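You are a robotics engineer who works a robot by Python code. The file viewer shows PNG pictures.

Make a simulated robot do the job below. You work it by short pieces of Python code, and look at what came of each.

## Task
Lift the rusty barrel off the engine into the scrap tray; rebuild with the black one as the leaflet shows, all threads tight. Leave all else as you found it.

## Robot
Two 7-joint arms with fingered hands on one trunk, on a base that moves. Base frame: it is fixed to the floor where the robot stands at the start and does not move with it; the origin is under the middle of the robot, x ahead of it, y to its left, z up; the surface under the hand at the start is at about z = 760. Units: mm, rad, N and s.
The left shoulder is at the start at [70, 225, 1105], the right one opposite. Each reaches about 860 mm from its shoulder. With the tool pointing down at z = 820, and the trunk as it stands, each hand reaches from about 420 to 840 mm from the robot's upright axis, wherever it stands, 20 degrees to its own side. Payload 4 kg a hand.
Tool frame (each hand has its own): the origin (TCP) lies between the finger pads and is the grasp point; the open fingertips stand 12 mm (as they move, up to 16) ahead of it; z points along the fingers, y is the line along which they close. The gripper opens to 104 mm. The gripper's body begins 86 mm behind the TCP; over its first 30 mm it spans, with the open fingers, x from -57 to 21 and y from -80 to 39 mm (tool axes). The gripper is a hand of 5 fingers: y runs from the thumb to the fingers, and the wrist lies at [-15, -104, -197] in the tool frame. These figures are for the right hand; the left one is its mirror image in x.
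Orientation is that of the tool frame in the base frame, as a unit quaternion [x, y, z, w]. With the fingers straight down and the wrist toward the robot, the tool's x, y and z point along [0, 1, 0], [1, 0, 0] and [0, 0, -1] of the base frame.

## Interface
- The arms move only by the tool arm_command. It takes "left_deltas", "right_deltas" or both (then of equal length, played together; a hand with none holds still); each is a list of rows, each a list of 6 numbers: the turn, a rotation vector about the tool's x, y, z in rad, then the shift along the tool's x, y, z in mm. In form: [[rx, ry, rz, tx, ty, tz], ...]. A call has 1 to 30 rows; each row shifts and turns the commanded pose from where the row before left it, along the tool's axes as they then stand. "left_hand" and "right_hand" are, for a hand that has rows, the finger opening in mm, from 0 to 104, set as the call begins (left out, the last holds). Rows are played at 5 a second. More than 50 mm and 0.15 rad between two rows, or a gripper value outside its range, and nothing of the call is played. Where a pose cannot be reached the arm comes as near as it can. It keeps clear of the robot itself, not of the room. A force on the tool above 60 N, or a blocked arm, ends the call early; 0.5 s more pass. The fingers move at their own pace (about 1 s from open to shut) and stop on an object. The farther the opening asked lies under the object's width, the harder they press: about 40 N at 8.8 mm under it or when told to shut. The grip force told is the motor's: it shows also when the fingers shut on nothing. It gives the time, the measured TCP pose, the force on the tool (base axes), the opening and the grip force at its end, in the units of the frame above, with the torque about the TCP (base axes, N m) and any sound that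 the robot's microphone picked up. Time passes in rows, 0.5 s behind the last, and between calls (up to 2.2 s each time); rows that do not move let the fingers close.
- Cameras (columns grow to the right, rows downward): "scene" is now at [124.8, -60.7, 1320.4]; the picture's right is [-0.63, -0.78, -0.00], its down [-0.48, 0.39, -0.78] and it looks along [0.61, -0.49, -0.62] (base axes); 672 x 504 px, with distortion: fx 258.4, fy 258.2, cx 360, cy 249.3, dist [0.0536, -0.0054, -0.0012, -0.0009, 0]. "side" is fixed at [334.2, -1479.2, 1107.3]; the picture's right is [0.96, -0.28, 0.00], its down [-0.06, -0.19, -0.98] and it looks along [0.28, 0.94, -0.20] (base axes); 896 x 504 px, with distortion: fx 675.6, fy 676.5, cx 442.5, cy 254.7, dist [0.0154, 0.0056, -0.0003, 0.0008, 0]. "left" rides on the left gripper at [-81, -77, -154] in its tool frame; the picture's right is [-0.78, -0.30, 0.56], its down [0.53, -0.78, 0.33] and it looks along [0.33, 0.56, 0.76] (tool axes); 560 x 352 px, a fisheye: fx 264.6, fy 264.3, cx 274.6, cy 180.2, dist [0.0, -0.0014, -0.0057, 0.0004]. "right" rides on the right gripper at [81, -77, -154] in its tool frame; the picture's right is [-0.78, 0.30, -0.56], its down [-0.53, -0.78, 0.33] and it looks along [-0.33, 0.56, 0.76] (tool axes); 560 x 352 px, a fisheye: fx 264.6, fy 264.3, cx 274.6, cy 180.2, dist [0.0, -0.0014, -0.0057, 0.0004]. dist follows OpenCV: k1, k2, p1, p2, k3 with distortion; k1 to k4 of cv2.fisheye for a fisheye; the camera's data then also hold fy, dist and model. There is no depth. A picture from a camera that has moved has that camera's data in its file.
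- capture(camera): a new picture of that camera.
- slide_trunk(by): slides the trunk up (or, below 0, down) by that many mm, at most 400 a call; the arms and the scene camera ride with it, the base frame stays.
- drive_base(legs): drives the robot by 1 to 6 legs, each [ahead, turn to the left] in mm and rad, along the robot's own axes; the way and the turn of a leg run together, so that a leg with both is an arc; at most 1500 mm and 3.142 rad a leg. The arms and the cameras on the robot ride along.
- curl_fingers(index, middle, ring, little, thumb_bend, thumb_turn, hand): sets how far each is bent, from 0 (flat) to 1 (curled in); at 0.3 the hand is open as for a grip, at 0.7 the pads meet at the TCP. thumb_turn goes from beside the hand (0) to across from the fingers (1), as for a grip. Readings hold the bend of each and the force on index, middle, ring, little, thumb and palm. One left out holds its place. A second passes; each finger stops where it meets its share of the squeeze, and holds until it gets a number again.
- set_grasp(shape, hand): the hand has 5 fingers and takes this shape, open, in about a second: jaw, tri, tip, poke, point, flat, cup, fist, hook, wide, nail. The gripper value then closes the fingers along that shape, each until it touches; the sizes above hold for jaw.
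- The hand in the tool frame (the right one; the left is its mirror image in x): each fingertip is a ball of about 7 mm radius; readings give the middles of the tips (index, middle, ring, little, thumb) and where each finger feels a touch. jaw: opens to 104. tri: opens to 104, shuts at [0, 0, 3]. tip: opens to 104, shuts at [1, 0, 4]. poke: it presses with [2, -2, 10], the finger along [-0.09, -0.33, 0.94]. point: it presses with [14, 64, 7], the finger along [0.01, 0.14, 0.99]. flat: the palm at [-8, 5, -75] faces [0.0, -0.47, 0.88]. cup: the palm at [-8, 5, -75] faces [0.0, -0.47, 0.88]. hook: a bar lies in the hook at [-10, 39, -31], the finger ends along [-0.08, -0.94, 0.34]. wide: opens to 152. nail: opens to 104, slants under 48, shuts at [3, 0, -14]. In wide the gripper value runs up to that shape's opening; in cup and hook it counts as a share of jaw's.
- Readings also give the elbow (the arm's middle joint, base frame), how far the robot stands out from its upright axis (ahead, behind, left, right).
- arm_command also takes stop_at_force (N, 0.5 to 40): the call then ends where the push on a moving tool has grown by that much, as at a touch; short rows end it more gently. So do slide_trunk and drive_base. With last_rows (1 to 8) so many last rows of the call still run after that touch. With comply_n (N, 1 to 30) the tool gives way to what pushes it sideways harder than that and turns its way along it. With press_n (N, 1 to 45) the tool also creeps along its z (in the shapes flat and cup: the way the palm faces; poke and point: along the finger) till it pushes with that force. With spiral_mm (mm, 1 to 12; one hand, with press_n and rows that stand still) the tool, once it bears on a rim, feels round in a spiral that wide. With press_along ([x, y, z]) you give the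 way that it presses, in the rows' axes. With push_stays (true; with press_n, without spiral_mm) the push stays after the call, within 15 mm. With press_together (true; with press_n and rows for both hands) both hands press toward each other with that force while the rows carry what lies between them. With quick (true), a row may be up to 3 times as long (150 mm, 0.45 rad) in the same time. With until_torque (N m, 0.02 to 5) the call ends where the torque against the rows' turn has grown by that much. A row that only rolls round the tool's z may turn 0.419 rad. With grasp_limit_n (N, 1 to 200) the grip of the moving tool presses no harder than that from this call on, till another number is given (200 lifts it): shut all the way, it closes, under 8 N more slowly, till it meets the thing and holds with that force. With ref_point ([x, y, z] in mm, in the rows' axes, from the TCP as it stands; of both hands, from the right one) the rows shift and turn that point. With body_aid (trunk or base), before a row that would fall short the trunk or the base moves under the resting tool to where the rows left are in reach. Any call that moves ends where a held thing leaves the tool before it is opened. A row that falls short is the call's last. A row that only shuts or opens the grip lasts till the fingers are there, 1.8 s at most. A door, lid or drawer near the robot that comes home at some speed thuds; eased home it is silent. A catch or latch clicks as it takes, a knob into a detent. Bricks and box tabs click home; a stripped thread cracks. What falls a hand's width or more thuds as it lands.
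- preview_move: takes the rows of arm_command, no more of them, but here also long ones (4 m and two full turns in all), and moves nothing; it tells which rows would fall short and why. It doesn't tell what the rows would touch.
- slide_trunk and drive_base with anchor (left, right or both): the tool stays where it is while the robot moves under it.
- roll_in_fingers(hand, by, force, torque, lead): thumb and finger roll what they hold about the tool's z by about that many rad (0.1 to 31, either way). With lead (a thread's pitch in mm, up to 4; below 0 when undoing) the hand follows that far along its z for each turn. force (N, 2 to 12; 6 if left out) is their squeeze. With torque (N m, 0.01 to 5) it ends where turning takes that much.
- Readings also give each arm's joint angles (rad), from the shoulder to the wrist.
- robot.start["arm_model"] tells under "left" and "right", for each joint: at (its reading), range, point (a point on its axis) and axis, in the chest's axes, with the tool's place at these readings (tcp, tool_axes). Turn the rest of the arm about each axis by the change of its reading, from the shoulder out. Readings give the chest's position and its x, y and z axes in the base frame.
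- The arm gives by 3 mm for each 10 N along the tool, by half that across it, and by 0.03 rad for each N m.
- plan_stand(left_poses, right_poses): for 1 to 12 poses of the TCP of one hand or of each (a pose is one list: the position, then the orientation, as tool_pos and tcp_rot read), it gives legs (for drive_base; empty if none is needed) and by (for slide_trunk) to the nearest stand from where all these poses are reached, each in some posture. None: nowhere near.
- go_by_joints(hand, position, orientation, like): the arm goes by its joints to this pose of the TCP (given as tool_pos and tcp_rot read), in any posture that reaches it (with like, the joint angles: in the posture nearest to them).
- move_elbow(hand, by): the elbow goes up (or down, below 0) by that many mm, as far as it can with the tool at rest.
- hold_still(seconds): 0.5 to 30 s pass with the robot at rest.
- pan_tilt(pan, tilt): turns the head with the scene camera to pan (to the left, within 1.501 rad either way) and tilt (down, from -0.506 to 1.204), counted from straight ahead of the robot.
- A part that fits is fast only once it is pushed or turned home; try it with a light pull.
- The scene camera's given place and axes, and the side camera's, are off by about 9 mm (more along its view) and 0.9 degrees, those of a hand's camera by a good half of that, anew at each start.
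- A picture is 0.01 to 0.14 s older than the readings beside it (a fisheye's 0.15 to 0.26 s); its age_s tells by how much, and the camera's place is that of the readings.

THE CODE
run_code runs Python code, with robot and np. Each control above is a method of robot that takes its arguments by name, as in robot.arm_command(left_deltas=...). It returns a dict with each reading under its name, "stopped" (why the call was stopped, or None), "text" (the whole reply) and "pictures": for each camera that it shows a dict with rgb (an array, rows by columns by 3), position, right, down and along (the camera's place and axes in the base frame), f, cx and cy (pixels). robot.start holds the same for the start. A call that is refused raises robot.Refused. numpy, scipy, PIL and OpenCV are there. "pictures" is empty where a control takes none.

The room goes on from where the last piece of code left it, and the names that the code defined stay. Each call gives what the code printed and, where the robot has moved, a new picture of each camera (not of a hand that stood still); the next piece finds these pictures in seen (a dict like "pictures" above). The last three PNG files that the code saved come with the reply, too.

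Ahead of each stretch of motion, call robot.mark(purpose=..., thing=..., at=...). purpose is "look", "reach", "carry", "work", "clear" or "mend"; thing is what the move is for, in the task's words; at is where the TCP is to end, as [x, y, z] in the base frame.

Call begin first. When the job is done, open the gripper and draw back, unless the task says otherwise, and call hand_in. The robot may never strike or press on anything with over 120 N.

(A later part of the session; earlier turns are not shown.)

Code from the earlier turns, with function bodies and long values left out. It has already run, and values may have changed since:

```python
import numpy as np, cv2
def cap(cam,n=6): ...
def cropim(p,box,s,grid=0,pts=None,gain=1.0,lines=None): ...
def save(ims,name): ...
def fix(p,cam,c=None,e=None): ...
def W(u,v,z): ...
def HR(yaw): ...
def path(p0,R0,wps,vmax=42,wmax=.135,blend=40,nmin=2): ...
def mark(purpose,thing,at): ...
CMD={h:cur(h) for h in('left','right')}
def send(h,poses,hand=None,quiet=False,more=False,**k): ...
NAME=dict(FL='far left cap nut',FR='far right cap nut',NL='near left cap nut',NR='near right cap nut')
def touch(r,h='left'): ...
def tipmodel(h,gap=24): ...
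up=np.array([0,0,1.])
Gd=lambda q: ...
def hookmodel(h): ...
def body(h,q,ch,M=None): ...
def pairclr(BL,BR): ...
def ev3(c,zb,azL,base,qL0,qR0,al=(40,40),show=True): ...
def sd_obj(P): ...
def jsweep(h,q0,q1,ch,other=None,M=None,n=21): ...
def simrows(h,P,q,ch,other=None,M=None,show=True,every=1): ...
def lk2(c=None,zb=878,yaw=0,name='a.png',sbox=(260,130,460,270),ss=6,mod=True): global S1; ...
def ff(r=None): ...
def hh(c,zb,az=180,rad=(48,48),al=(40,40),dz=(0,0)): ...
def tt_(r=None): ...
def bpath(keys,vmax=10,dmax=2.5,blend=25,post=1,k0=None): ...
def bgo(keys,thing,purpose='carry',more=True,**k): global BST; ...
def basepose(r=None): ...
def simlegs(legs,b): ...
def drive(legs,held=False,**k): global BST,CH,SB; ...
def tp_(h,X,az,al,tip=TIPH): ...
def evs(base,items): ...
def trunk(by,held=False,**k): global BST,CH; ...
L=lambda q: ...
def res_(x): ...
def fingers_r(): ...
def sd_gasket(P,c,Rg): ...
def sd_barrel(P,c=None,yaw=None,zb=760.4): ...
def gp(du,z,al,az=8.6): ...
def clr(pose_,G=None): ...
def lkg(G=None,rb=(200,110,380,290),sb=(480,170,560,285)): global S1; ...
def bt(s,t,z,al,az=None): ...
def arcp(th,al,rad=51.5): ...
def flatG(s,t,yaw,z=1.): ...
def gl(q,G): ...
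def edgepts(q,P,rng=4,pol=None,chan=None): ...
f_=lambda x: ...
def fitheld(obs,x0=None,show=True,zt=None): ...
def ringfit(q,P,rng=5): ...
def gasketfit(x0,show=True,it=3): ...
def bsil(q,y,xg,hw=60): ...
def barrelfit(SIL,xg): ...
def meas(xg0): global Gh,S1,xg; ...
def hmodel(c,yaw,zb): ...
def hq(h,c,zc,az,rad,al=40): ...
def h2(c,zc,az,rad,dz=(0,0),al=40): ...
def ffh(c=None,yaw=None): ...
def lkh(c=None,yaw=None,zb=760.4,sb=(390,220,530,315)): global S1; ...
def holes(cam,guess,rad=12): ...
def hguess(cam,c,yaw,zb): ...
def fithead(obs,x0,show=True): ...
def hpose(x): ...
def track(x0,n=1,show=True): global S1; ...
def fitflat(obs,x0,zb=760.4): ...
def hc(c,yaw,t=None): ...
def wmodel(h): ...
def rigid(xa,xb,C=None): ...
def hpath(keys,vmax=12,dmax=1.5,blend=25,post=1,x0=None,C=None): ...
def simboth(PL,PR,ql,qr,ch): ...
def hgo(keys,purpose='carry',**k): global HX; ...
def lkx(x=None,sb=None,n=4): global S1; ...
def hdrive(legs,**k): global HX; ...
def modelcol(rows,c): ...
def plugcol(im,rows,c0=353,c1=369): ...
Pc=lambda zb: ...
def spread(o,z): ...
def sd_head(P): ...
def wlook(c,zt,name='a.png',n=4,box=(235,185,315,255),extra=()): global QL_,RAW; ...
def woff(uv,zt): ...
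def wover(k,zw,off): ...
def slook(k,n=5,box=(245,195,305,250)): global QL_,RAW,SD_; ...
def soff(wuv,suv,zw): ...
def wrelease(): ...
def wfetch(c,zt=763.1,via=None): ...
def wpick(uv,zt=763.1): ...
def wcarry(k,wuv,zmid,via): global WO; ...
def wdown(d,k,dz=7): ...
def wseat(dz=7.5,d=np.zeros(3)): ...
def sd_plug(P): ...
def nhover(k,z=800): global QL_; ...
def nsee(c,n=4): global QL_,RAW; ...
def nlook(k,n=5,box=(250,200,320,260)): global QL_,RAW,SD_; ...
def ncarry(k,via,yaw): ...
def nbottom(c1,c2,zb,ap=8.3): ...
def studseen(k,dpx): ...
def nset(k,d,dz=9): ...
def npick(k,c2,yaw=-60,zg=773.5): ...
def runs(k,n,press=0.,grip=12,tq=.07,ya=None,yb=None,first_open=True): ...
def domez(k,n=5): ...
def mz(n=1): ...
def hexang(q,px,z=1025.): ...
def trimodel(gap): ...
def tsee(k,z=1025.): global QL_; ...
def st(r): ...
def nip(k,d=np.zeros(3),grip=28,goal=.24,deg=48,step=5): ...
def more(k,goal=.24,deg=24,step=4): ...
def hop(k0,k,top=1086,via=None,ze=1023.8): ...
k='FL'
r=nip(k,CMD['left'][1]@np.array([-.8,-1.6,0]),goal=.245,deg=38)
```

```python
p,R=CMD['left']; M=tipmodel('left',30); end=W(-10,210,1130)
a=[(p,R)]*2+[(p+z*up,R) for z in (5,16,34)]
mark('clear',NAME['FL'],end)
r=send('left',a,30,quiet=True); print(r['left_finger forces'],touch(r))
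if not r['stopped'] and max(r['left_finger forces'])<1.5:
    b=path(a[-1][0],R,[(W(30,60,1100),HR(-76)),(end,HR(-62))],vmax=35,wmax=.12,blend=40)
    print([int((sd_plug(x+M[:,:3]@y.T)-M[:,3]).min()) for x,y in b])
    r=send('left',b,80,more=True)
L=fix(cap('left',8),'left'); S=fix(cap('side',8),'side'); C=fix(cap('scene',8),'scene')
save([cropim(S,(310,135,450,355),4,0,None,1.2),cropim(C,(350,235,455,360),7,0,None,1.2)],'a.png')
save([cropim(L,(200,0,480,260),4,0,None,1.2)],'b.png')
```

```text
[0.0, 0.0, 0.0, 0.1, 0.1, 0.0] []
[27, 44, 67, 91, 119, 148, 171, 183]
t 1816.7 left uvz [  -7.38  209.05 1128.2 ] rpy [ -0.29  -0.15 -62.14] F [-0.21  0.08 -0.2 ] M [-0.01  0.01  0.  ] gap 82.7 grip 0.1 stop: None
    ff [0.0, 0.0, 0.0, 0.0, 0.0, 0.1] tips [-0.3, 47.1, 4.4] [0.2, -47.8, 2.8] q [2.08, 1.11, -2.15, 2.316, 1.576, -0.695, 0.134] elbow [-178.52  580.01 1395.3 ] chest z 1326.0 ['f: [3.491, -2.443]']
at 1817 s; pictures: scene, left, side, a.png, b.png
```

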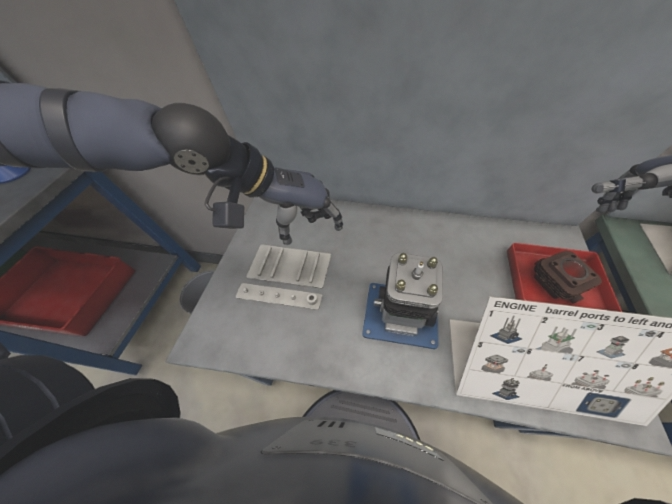

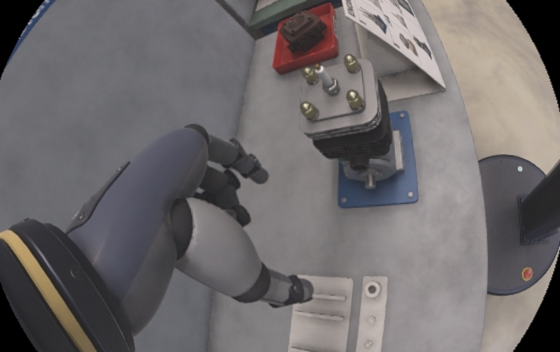

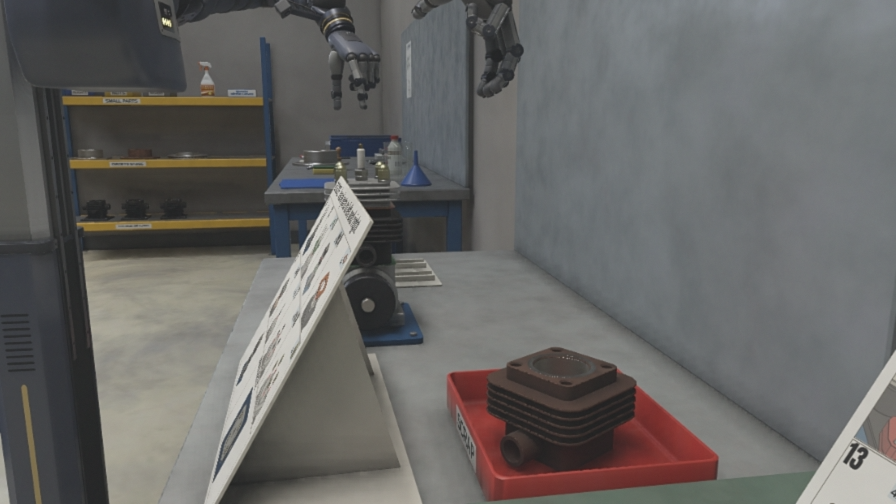

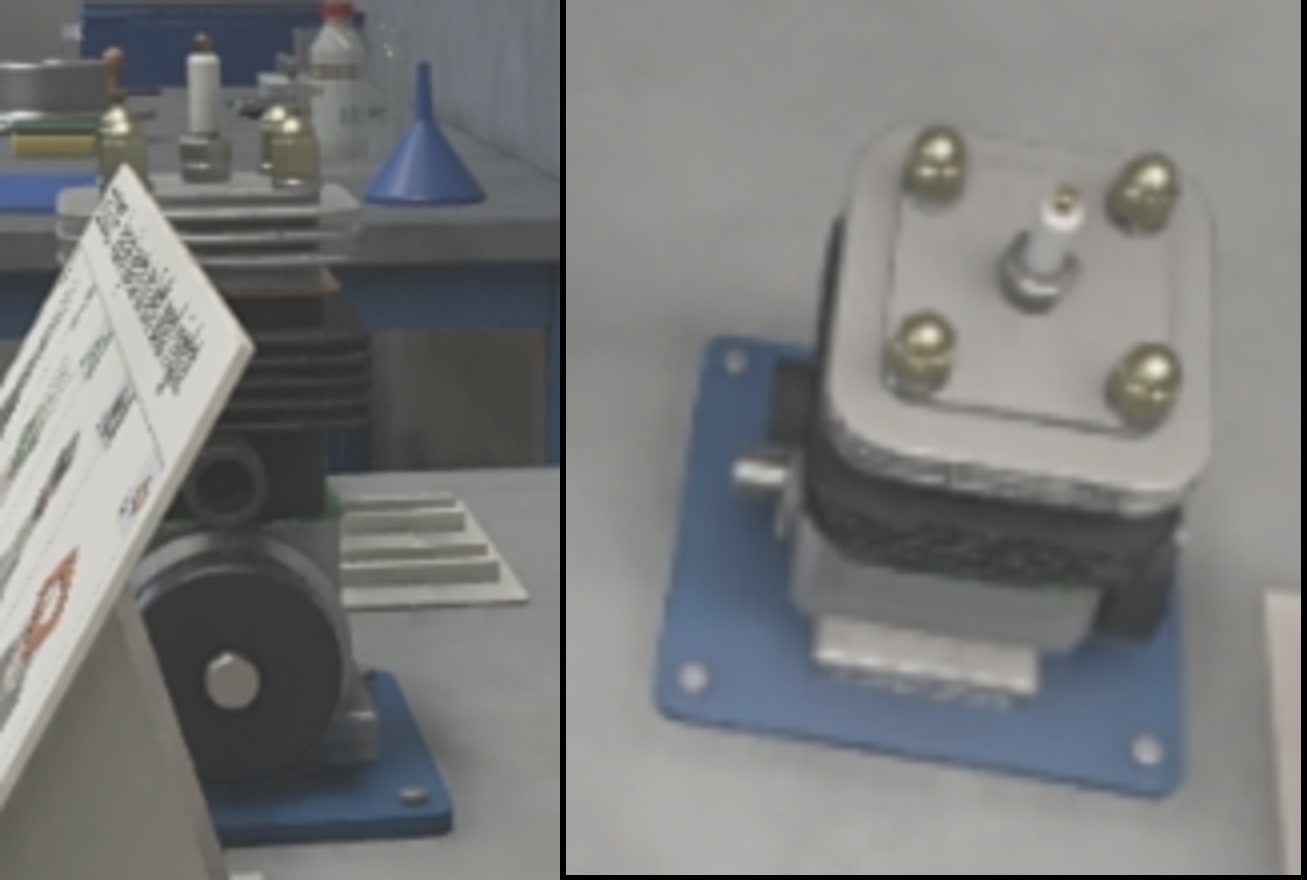

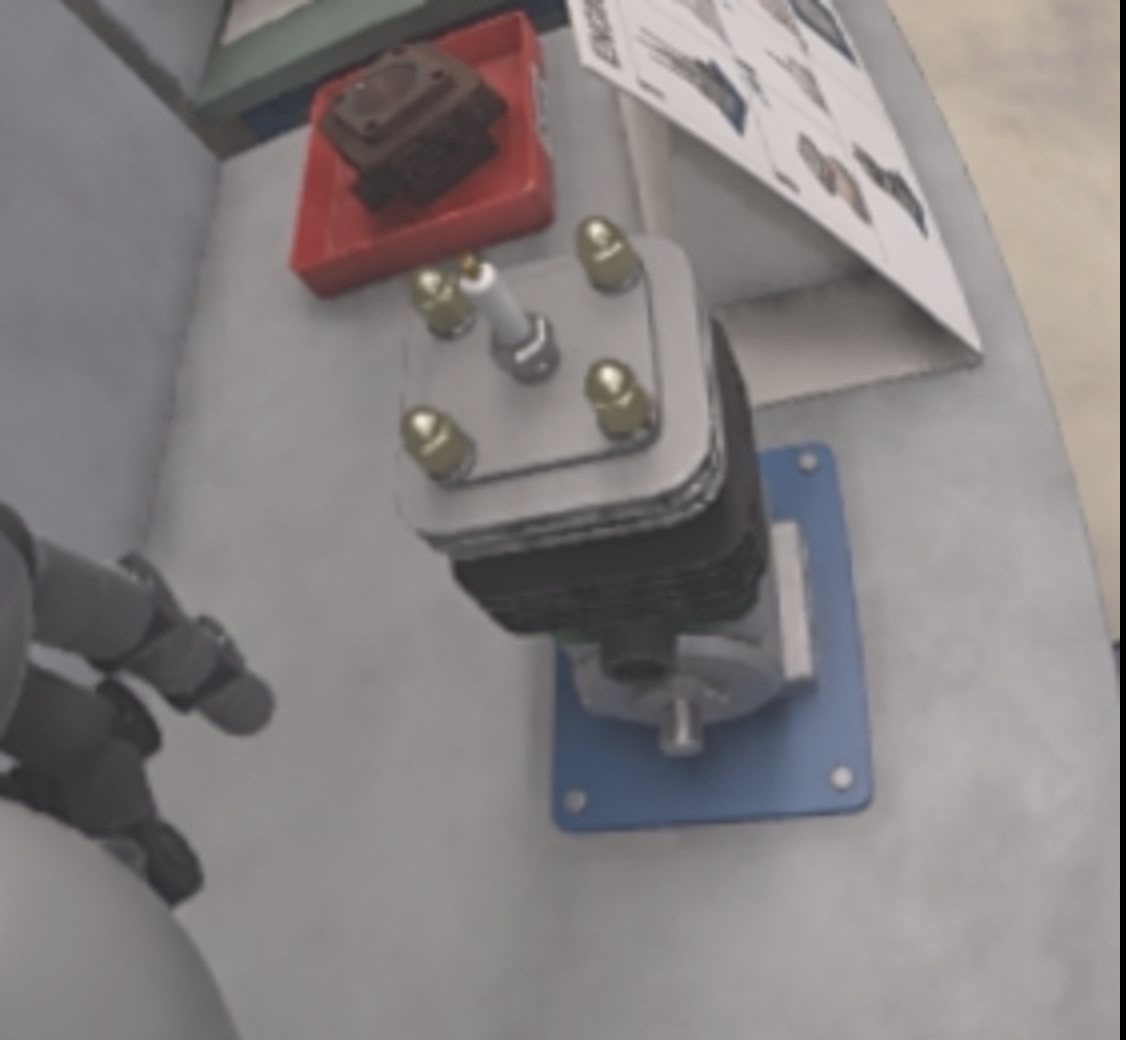

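```python
P0=robot.start['pictures']['side']; S=cap('side',8); C=cap('scene',12)
save([cropim(P0,(190,120,730,504),1.7,0,None,1.1),cropim(S,(190,120,730,504),1.7,0,None,1.1)],'a.png')
save([cropim(P0,(315,138,415,260),7,10,None,1.3),cropim(S,(315,138,415,260),7,10,None,1.3)],'b.png')
save([cropim(C,(450,290,672,430),7,0,None,1.1)],'c.png')
```

```text
Traceback (most recent call last):
  File "code403", line 2, in <module>
    save([cropim(P0,(190,120,730,504),1.7,0,None,1.1),cropim(S,(190,120,730,504),1.7,0,None,1.1)],'a.png')
          ~~~~~~^^^^^^^^^^^^^^^^^^^^^^^^^^^^^^^^^^^^^
  File "code8", line 6, in cropim
    im=np.array(Image.fromarray(rgb).crop(box).resize(((box[2]-box[0])*s,(box[3]-box[1])*s),Image.BICUBIC)).copy()
                ~~~~~~~~~~~~~~~~~~~~~~~~~~~~~~~~~~~~~^^^^^^^^^^^^^^^^^^^^^^^^^^^^^^^^^^^^^^^^^^^^^^^^^^^^^
TypeError: 'float' object cannot be interpreted as an integer
at 1817 s; pictures: none, as the robot has not moved
```

```python
save([cropim(P0,(230,130,730,504),2,0,None,1.1),cropim(S,(230,130,730,504),2,0,None,1.1)],'a.png')
save([cropim(P0,(315,138,415,280),7,10,None,1.3),cropim(S,(315,138,415,280),7,10,None,1.3)],'b.png')
save([cropim(C,(450,290,672,430),7,0,None,1.1)],'c.png')
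```

```text
at 1817 s; pictures: b.png, c.png
```

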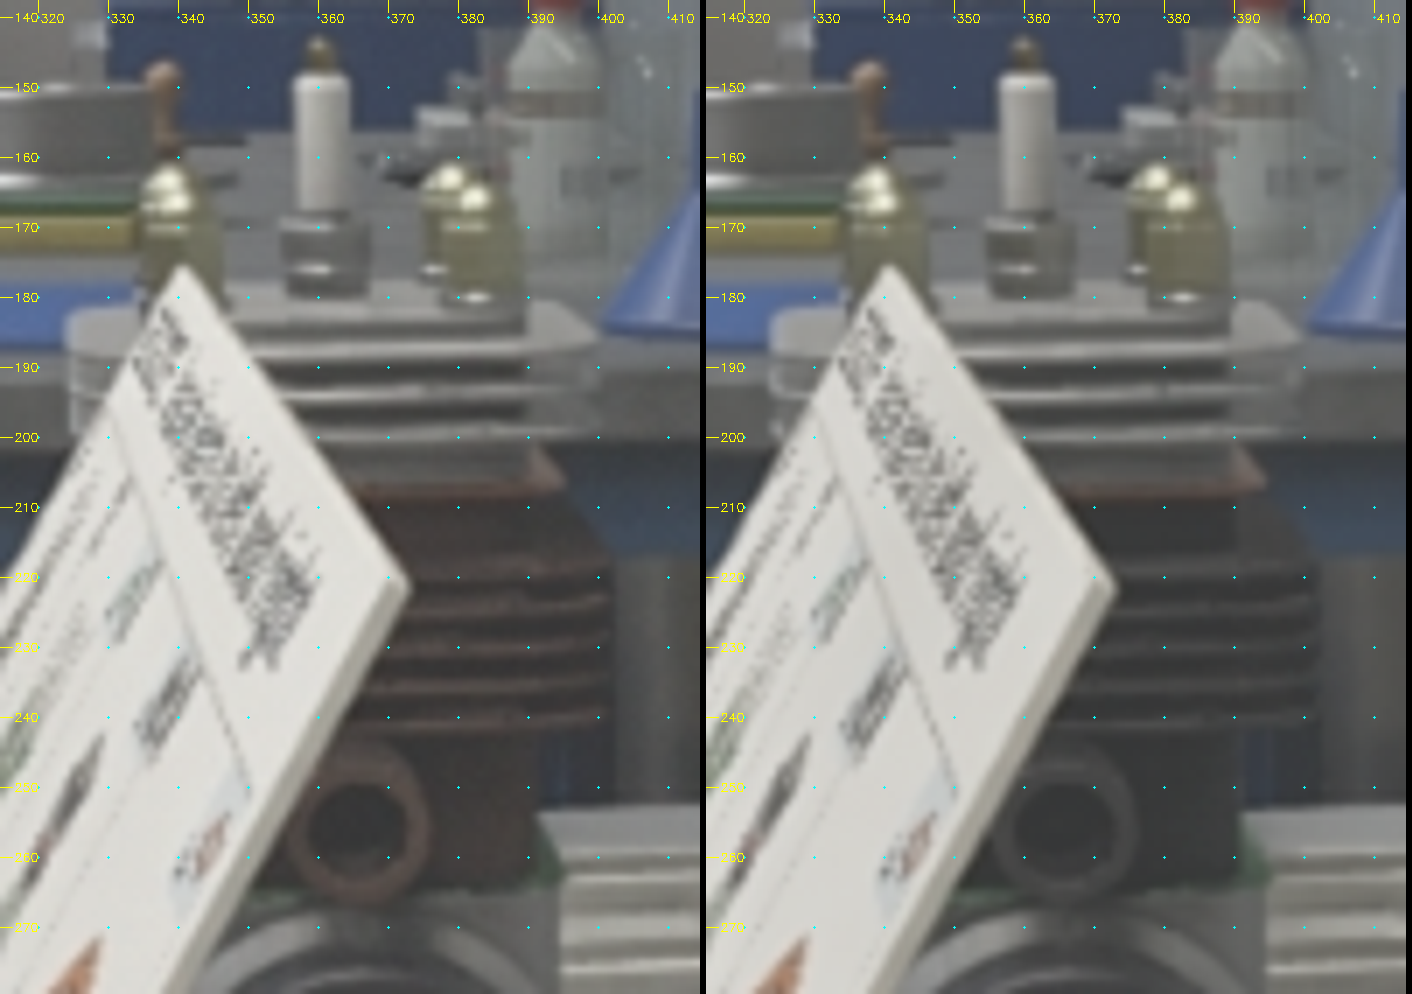

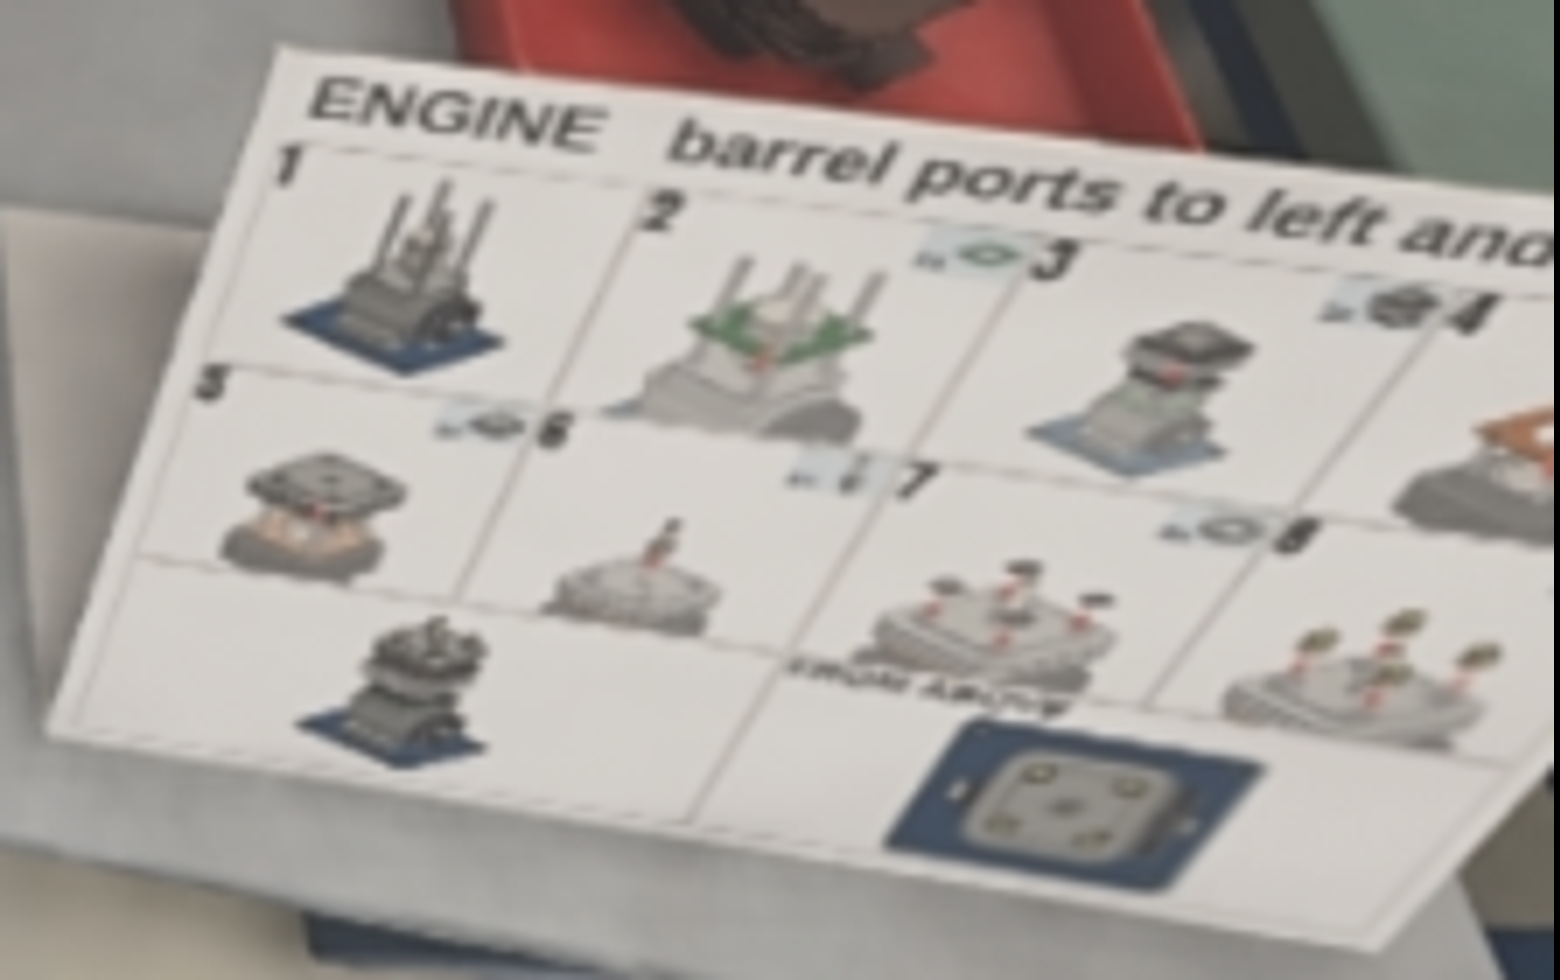

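```python
from PIL import Image
Image.fromarray(np.vstack([P0['rgb'][120:,190:760],S['rgb'][120:,190:760]])).resize((855,1152)).save('d.png')
```

```text
at 1817 s; pictures: d.png
```

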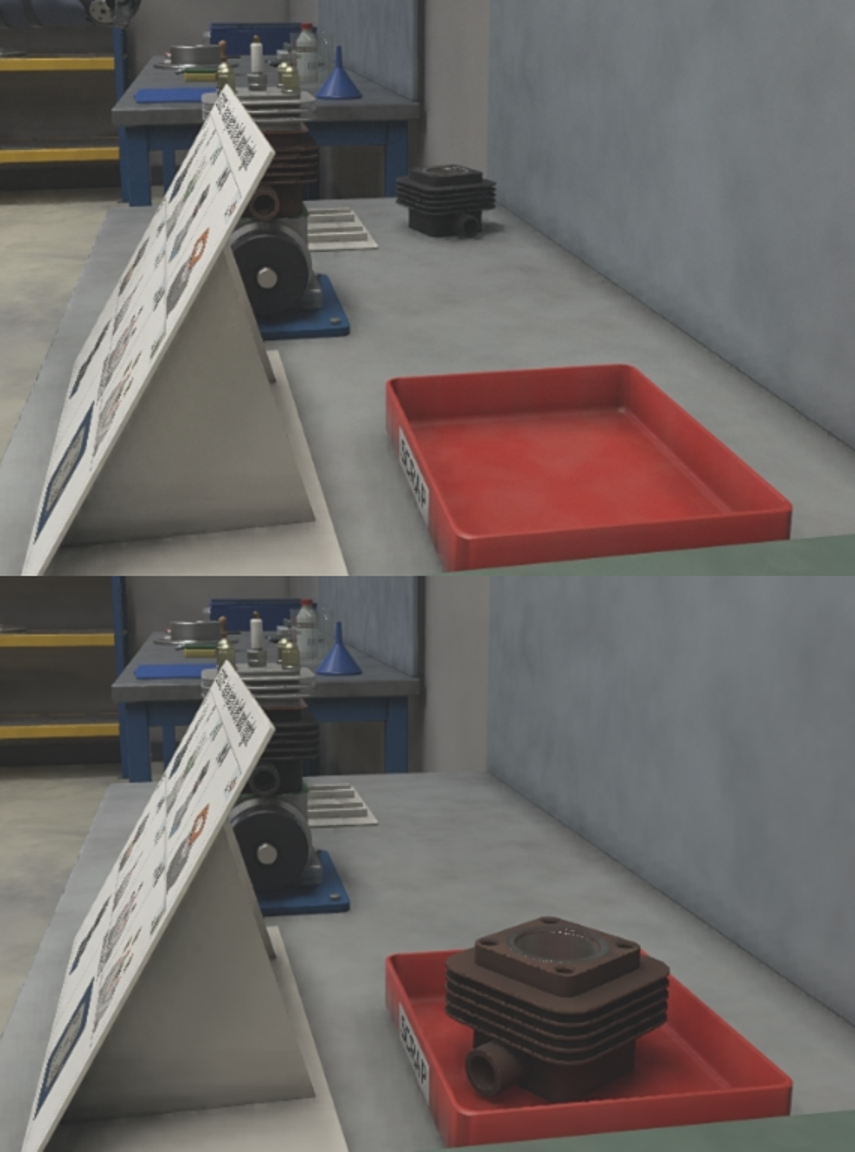

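Request:
hand_in()

```text
Handed in.
```

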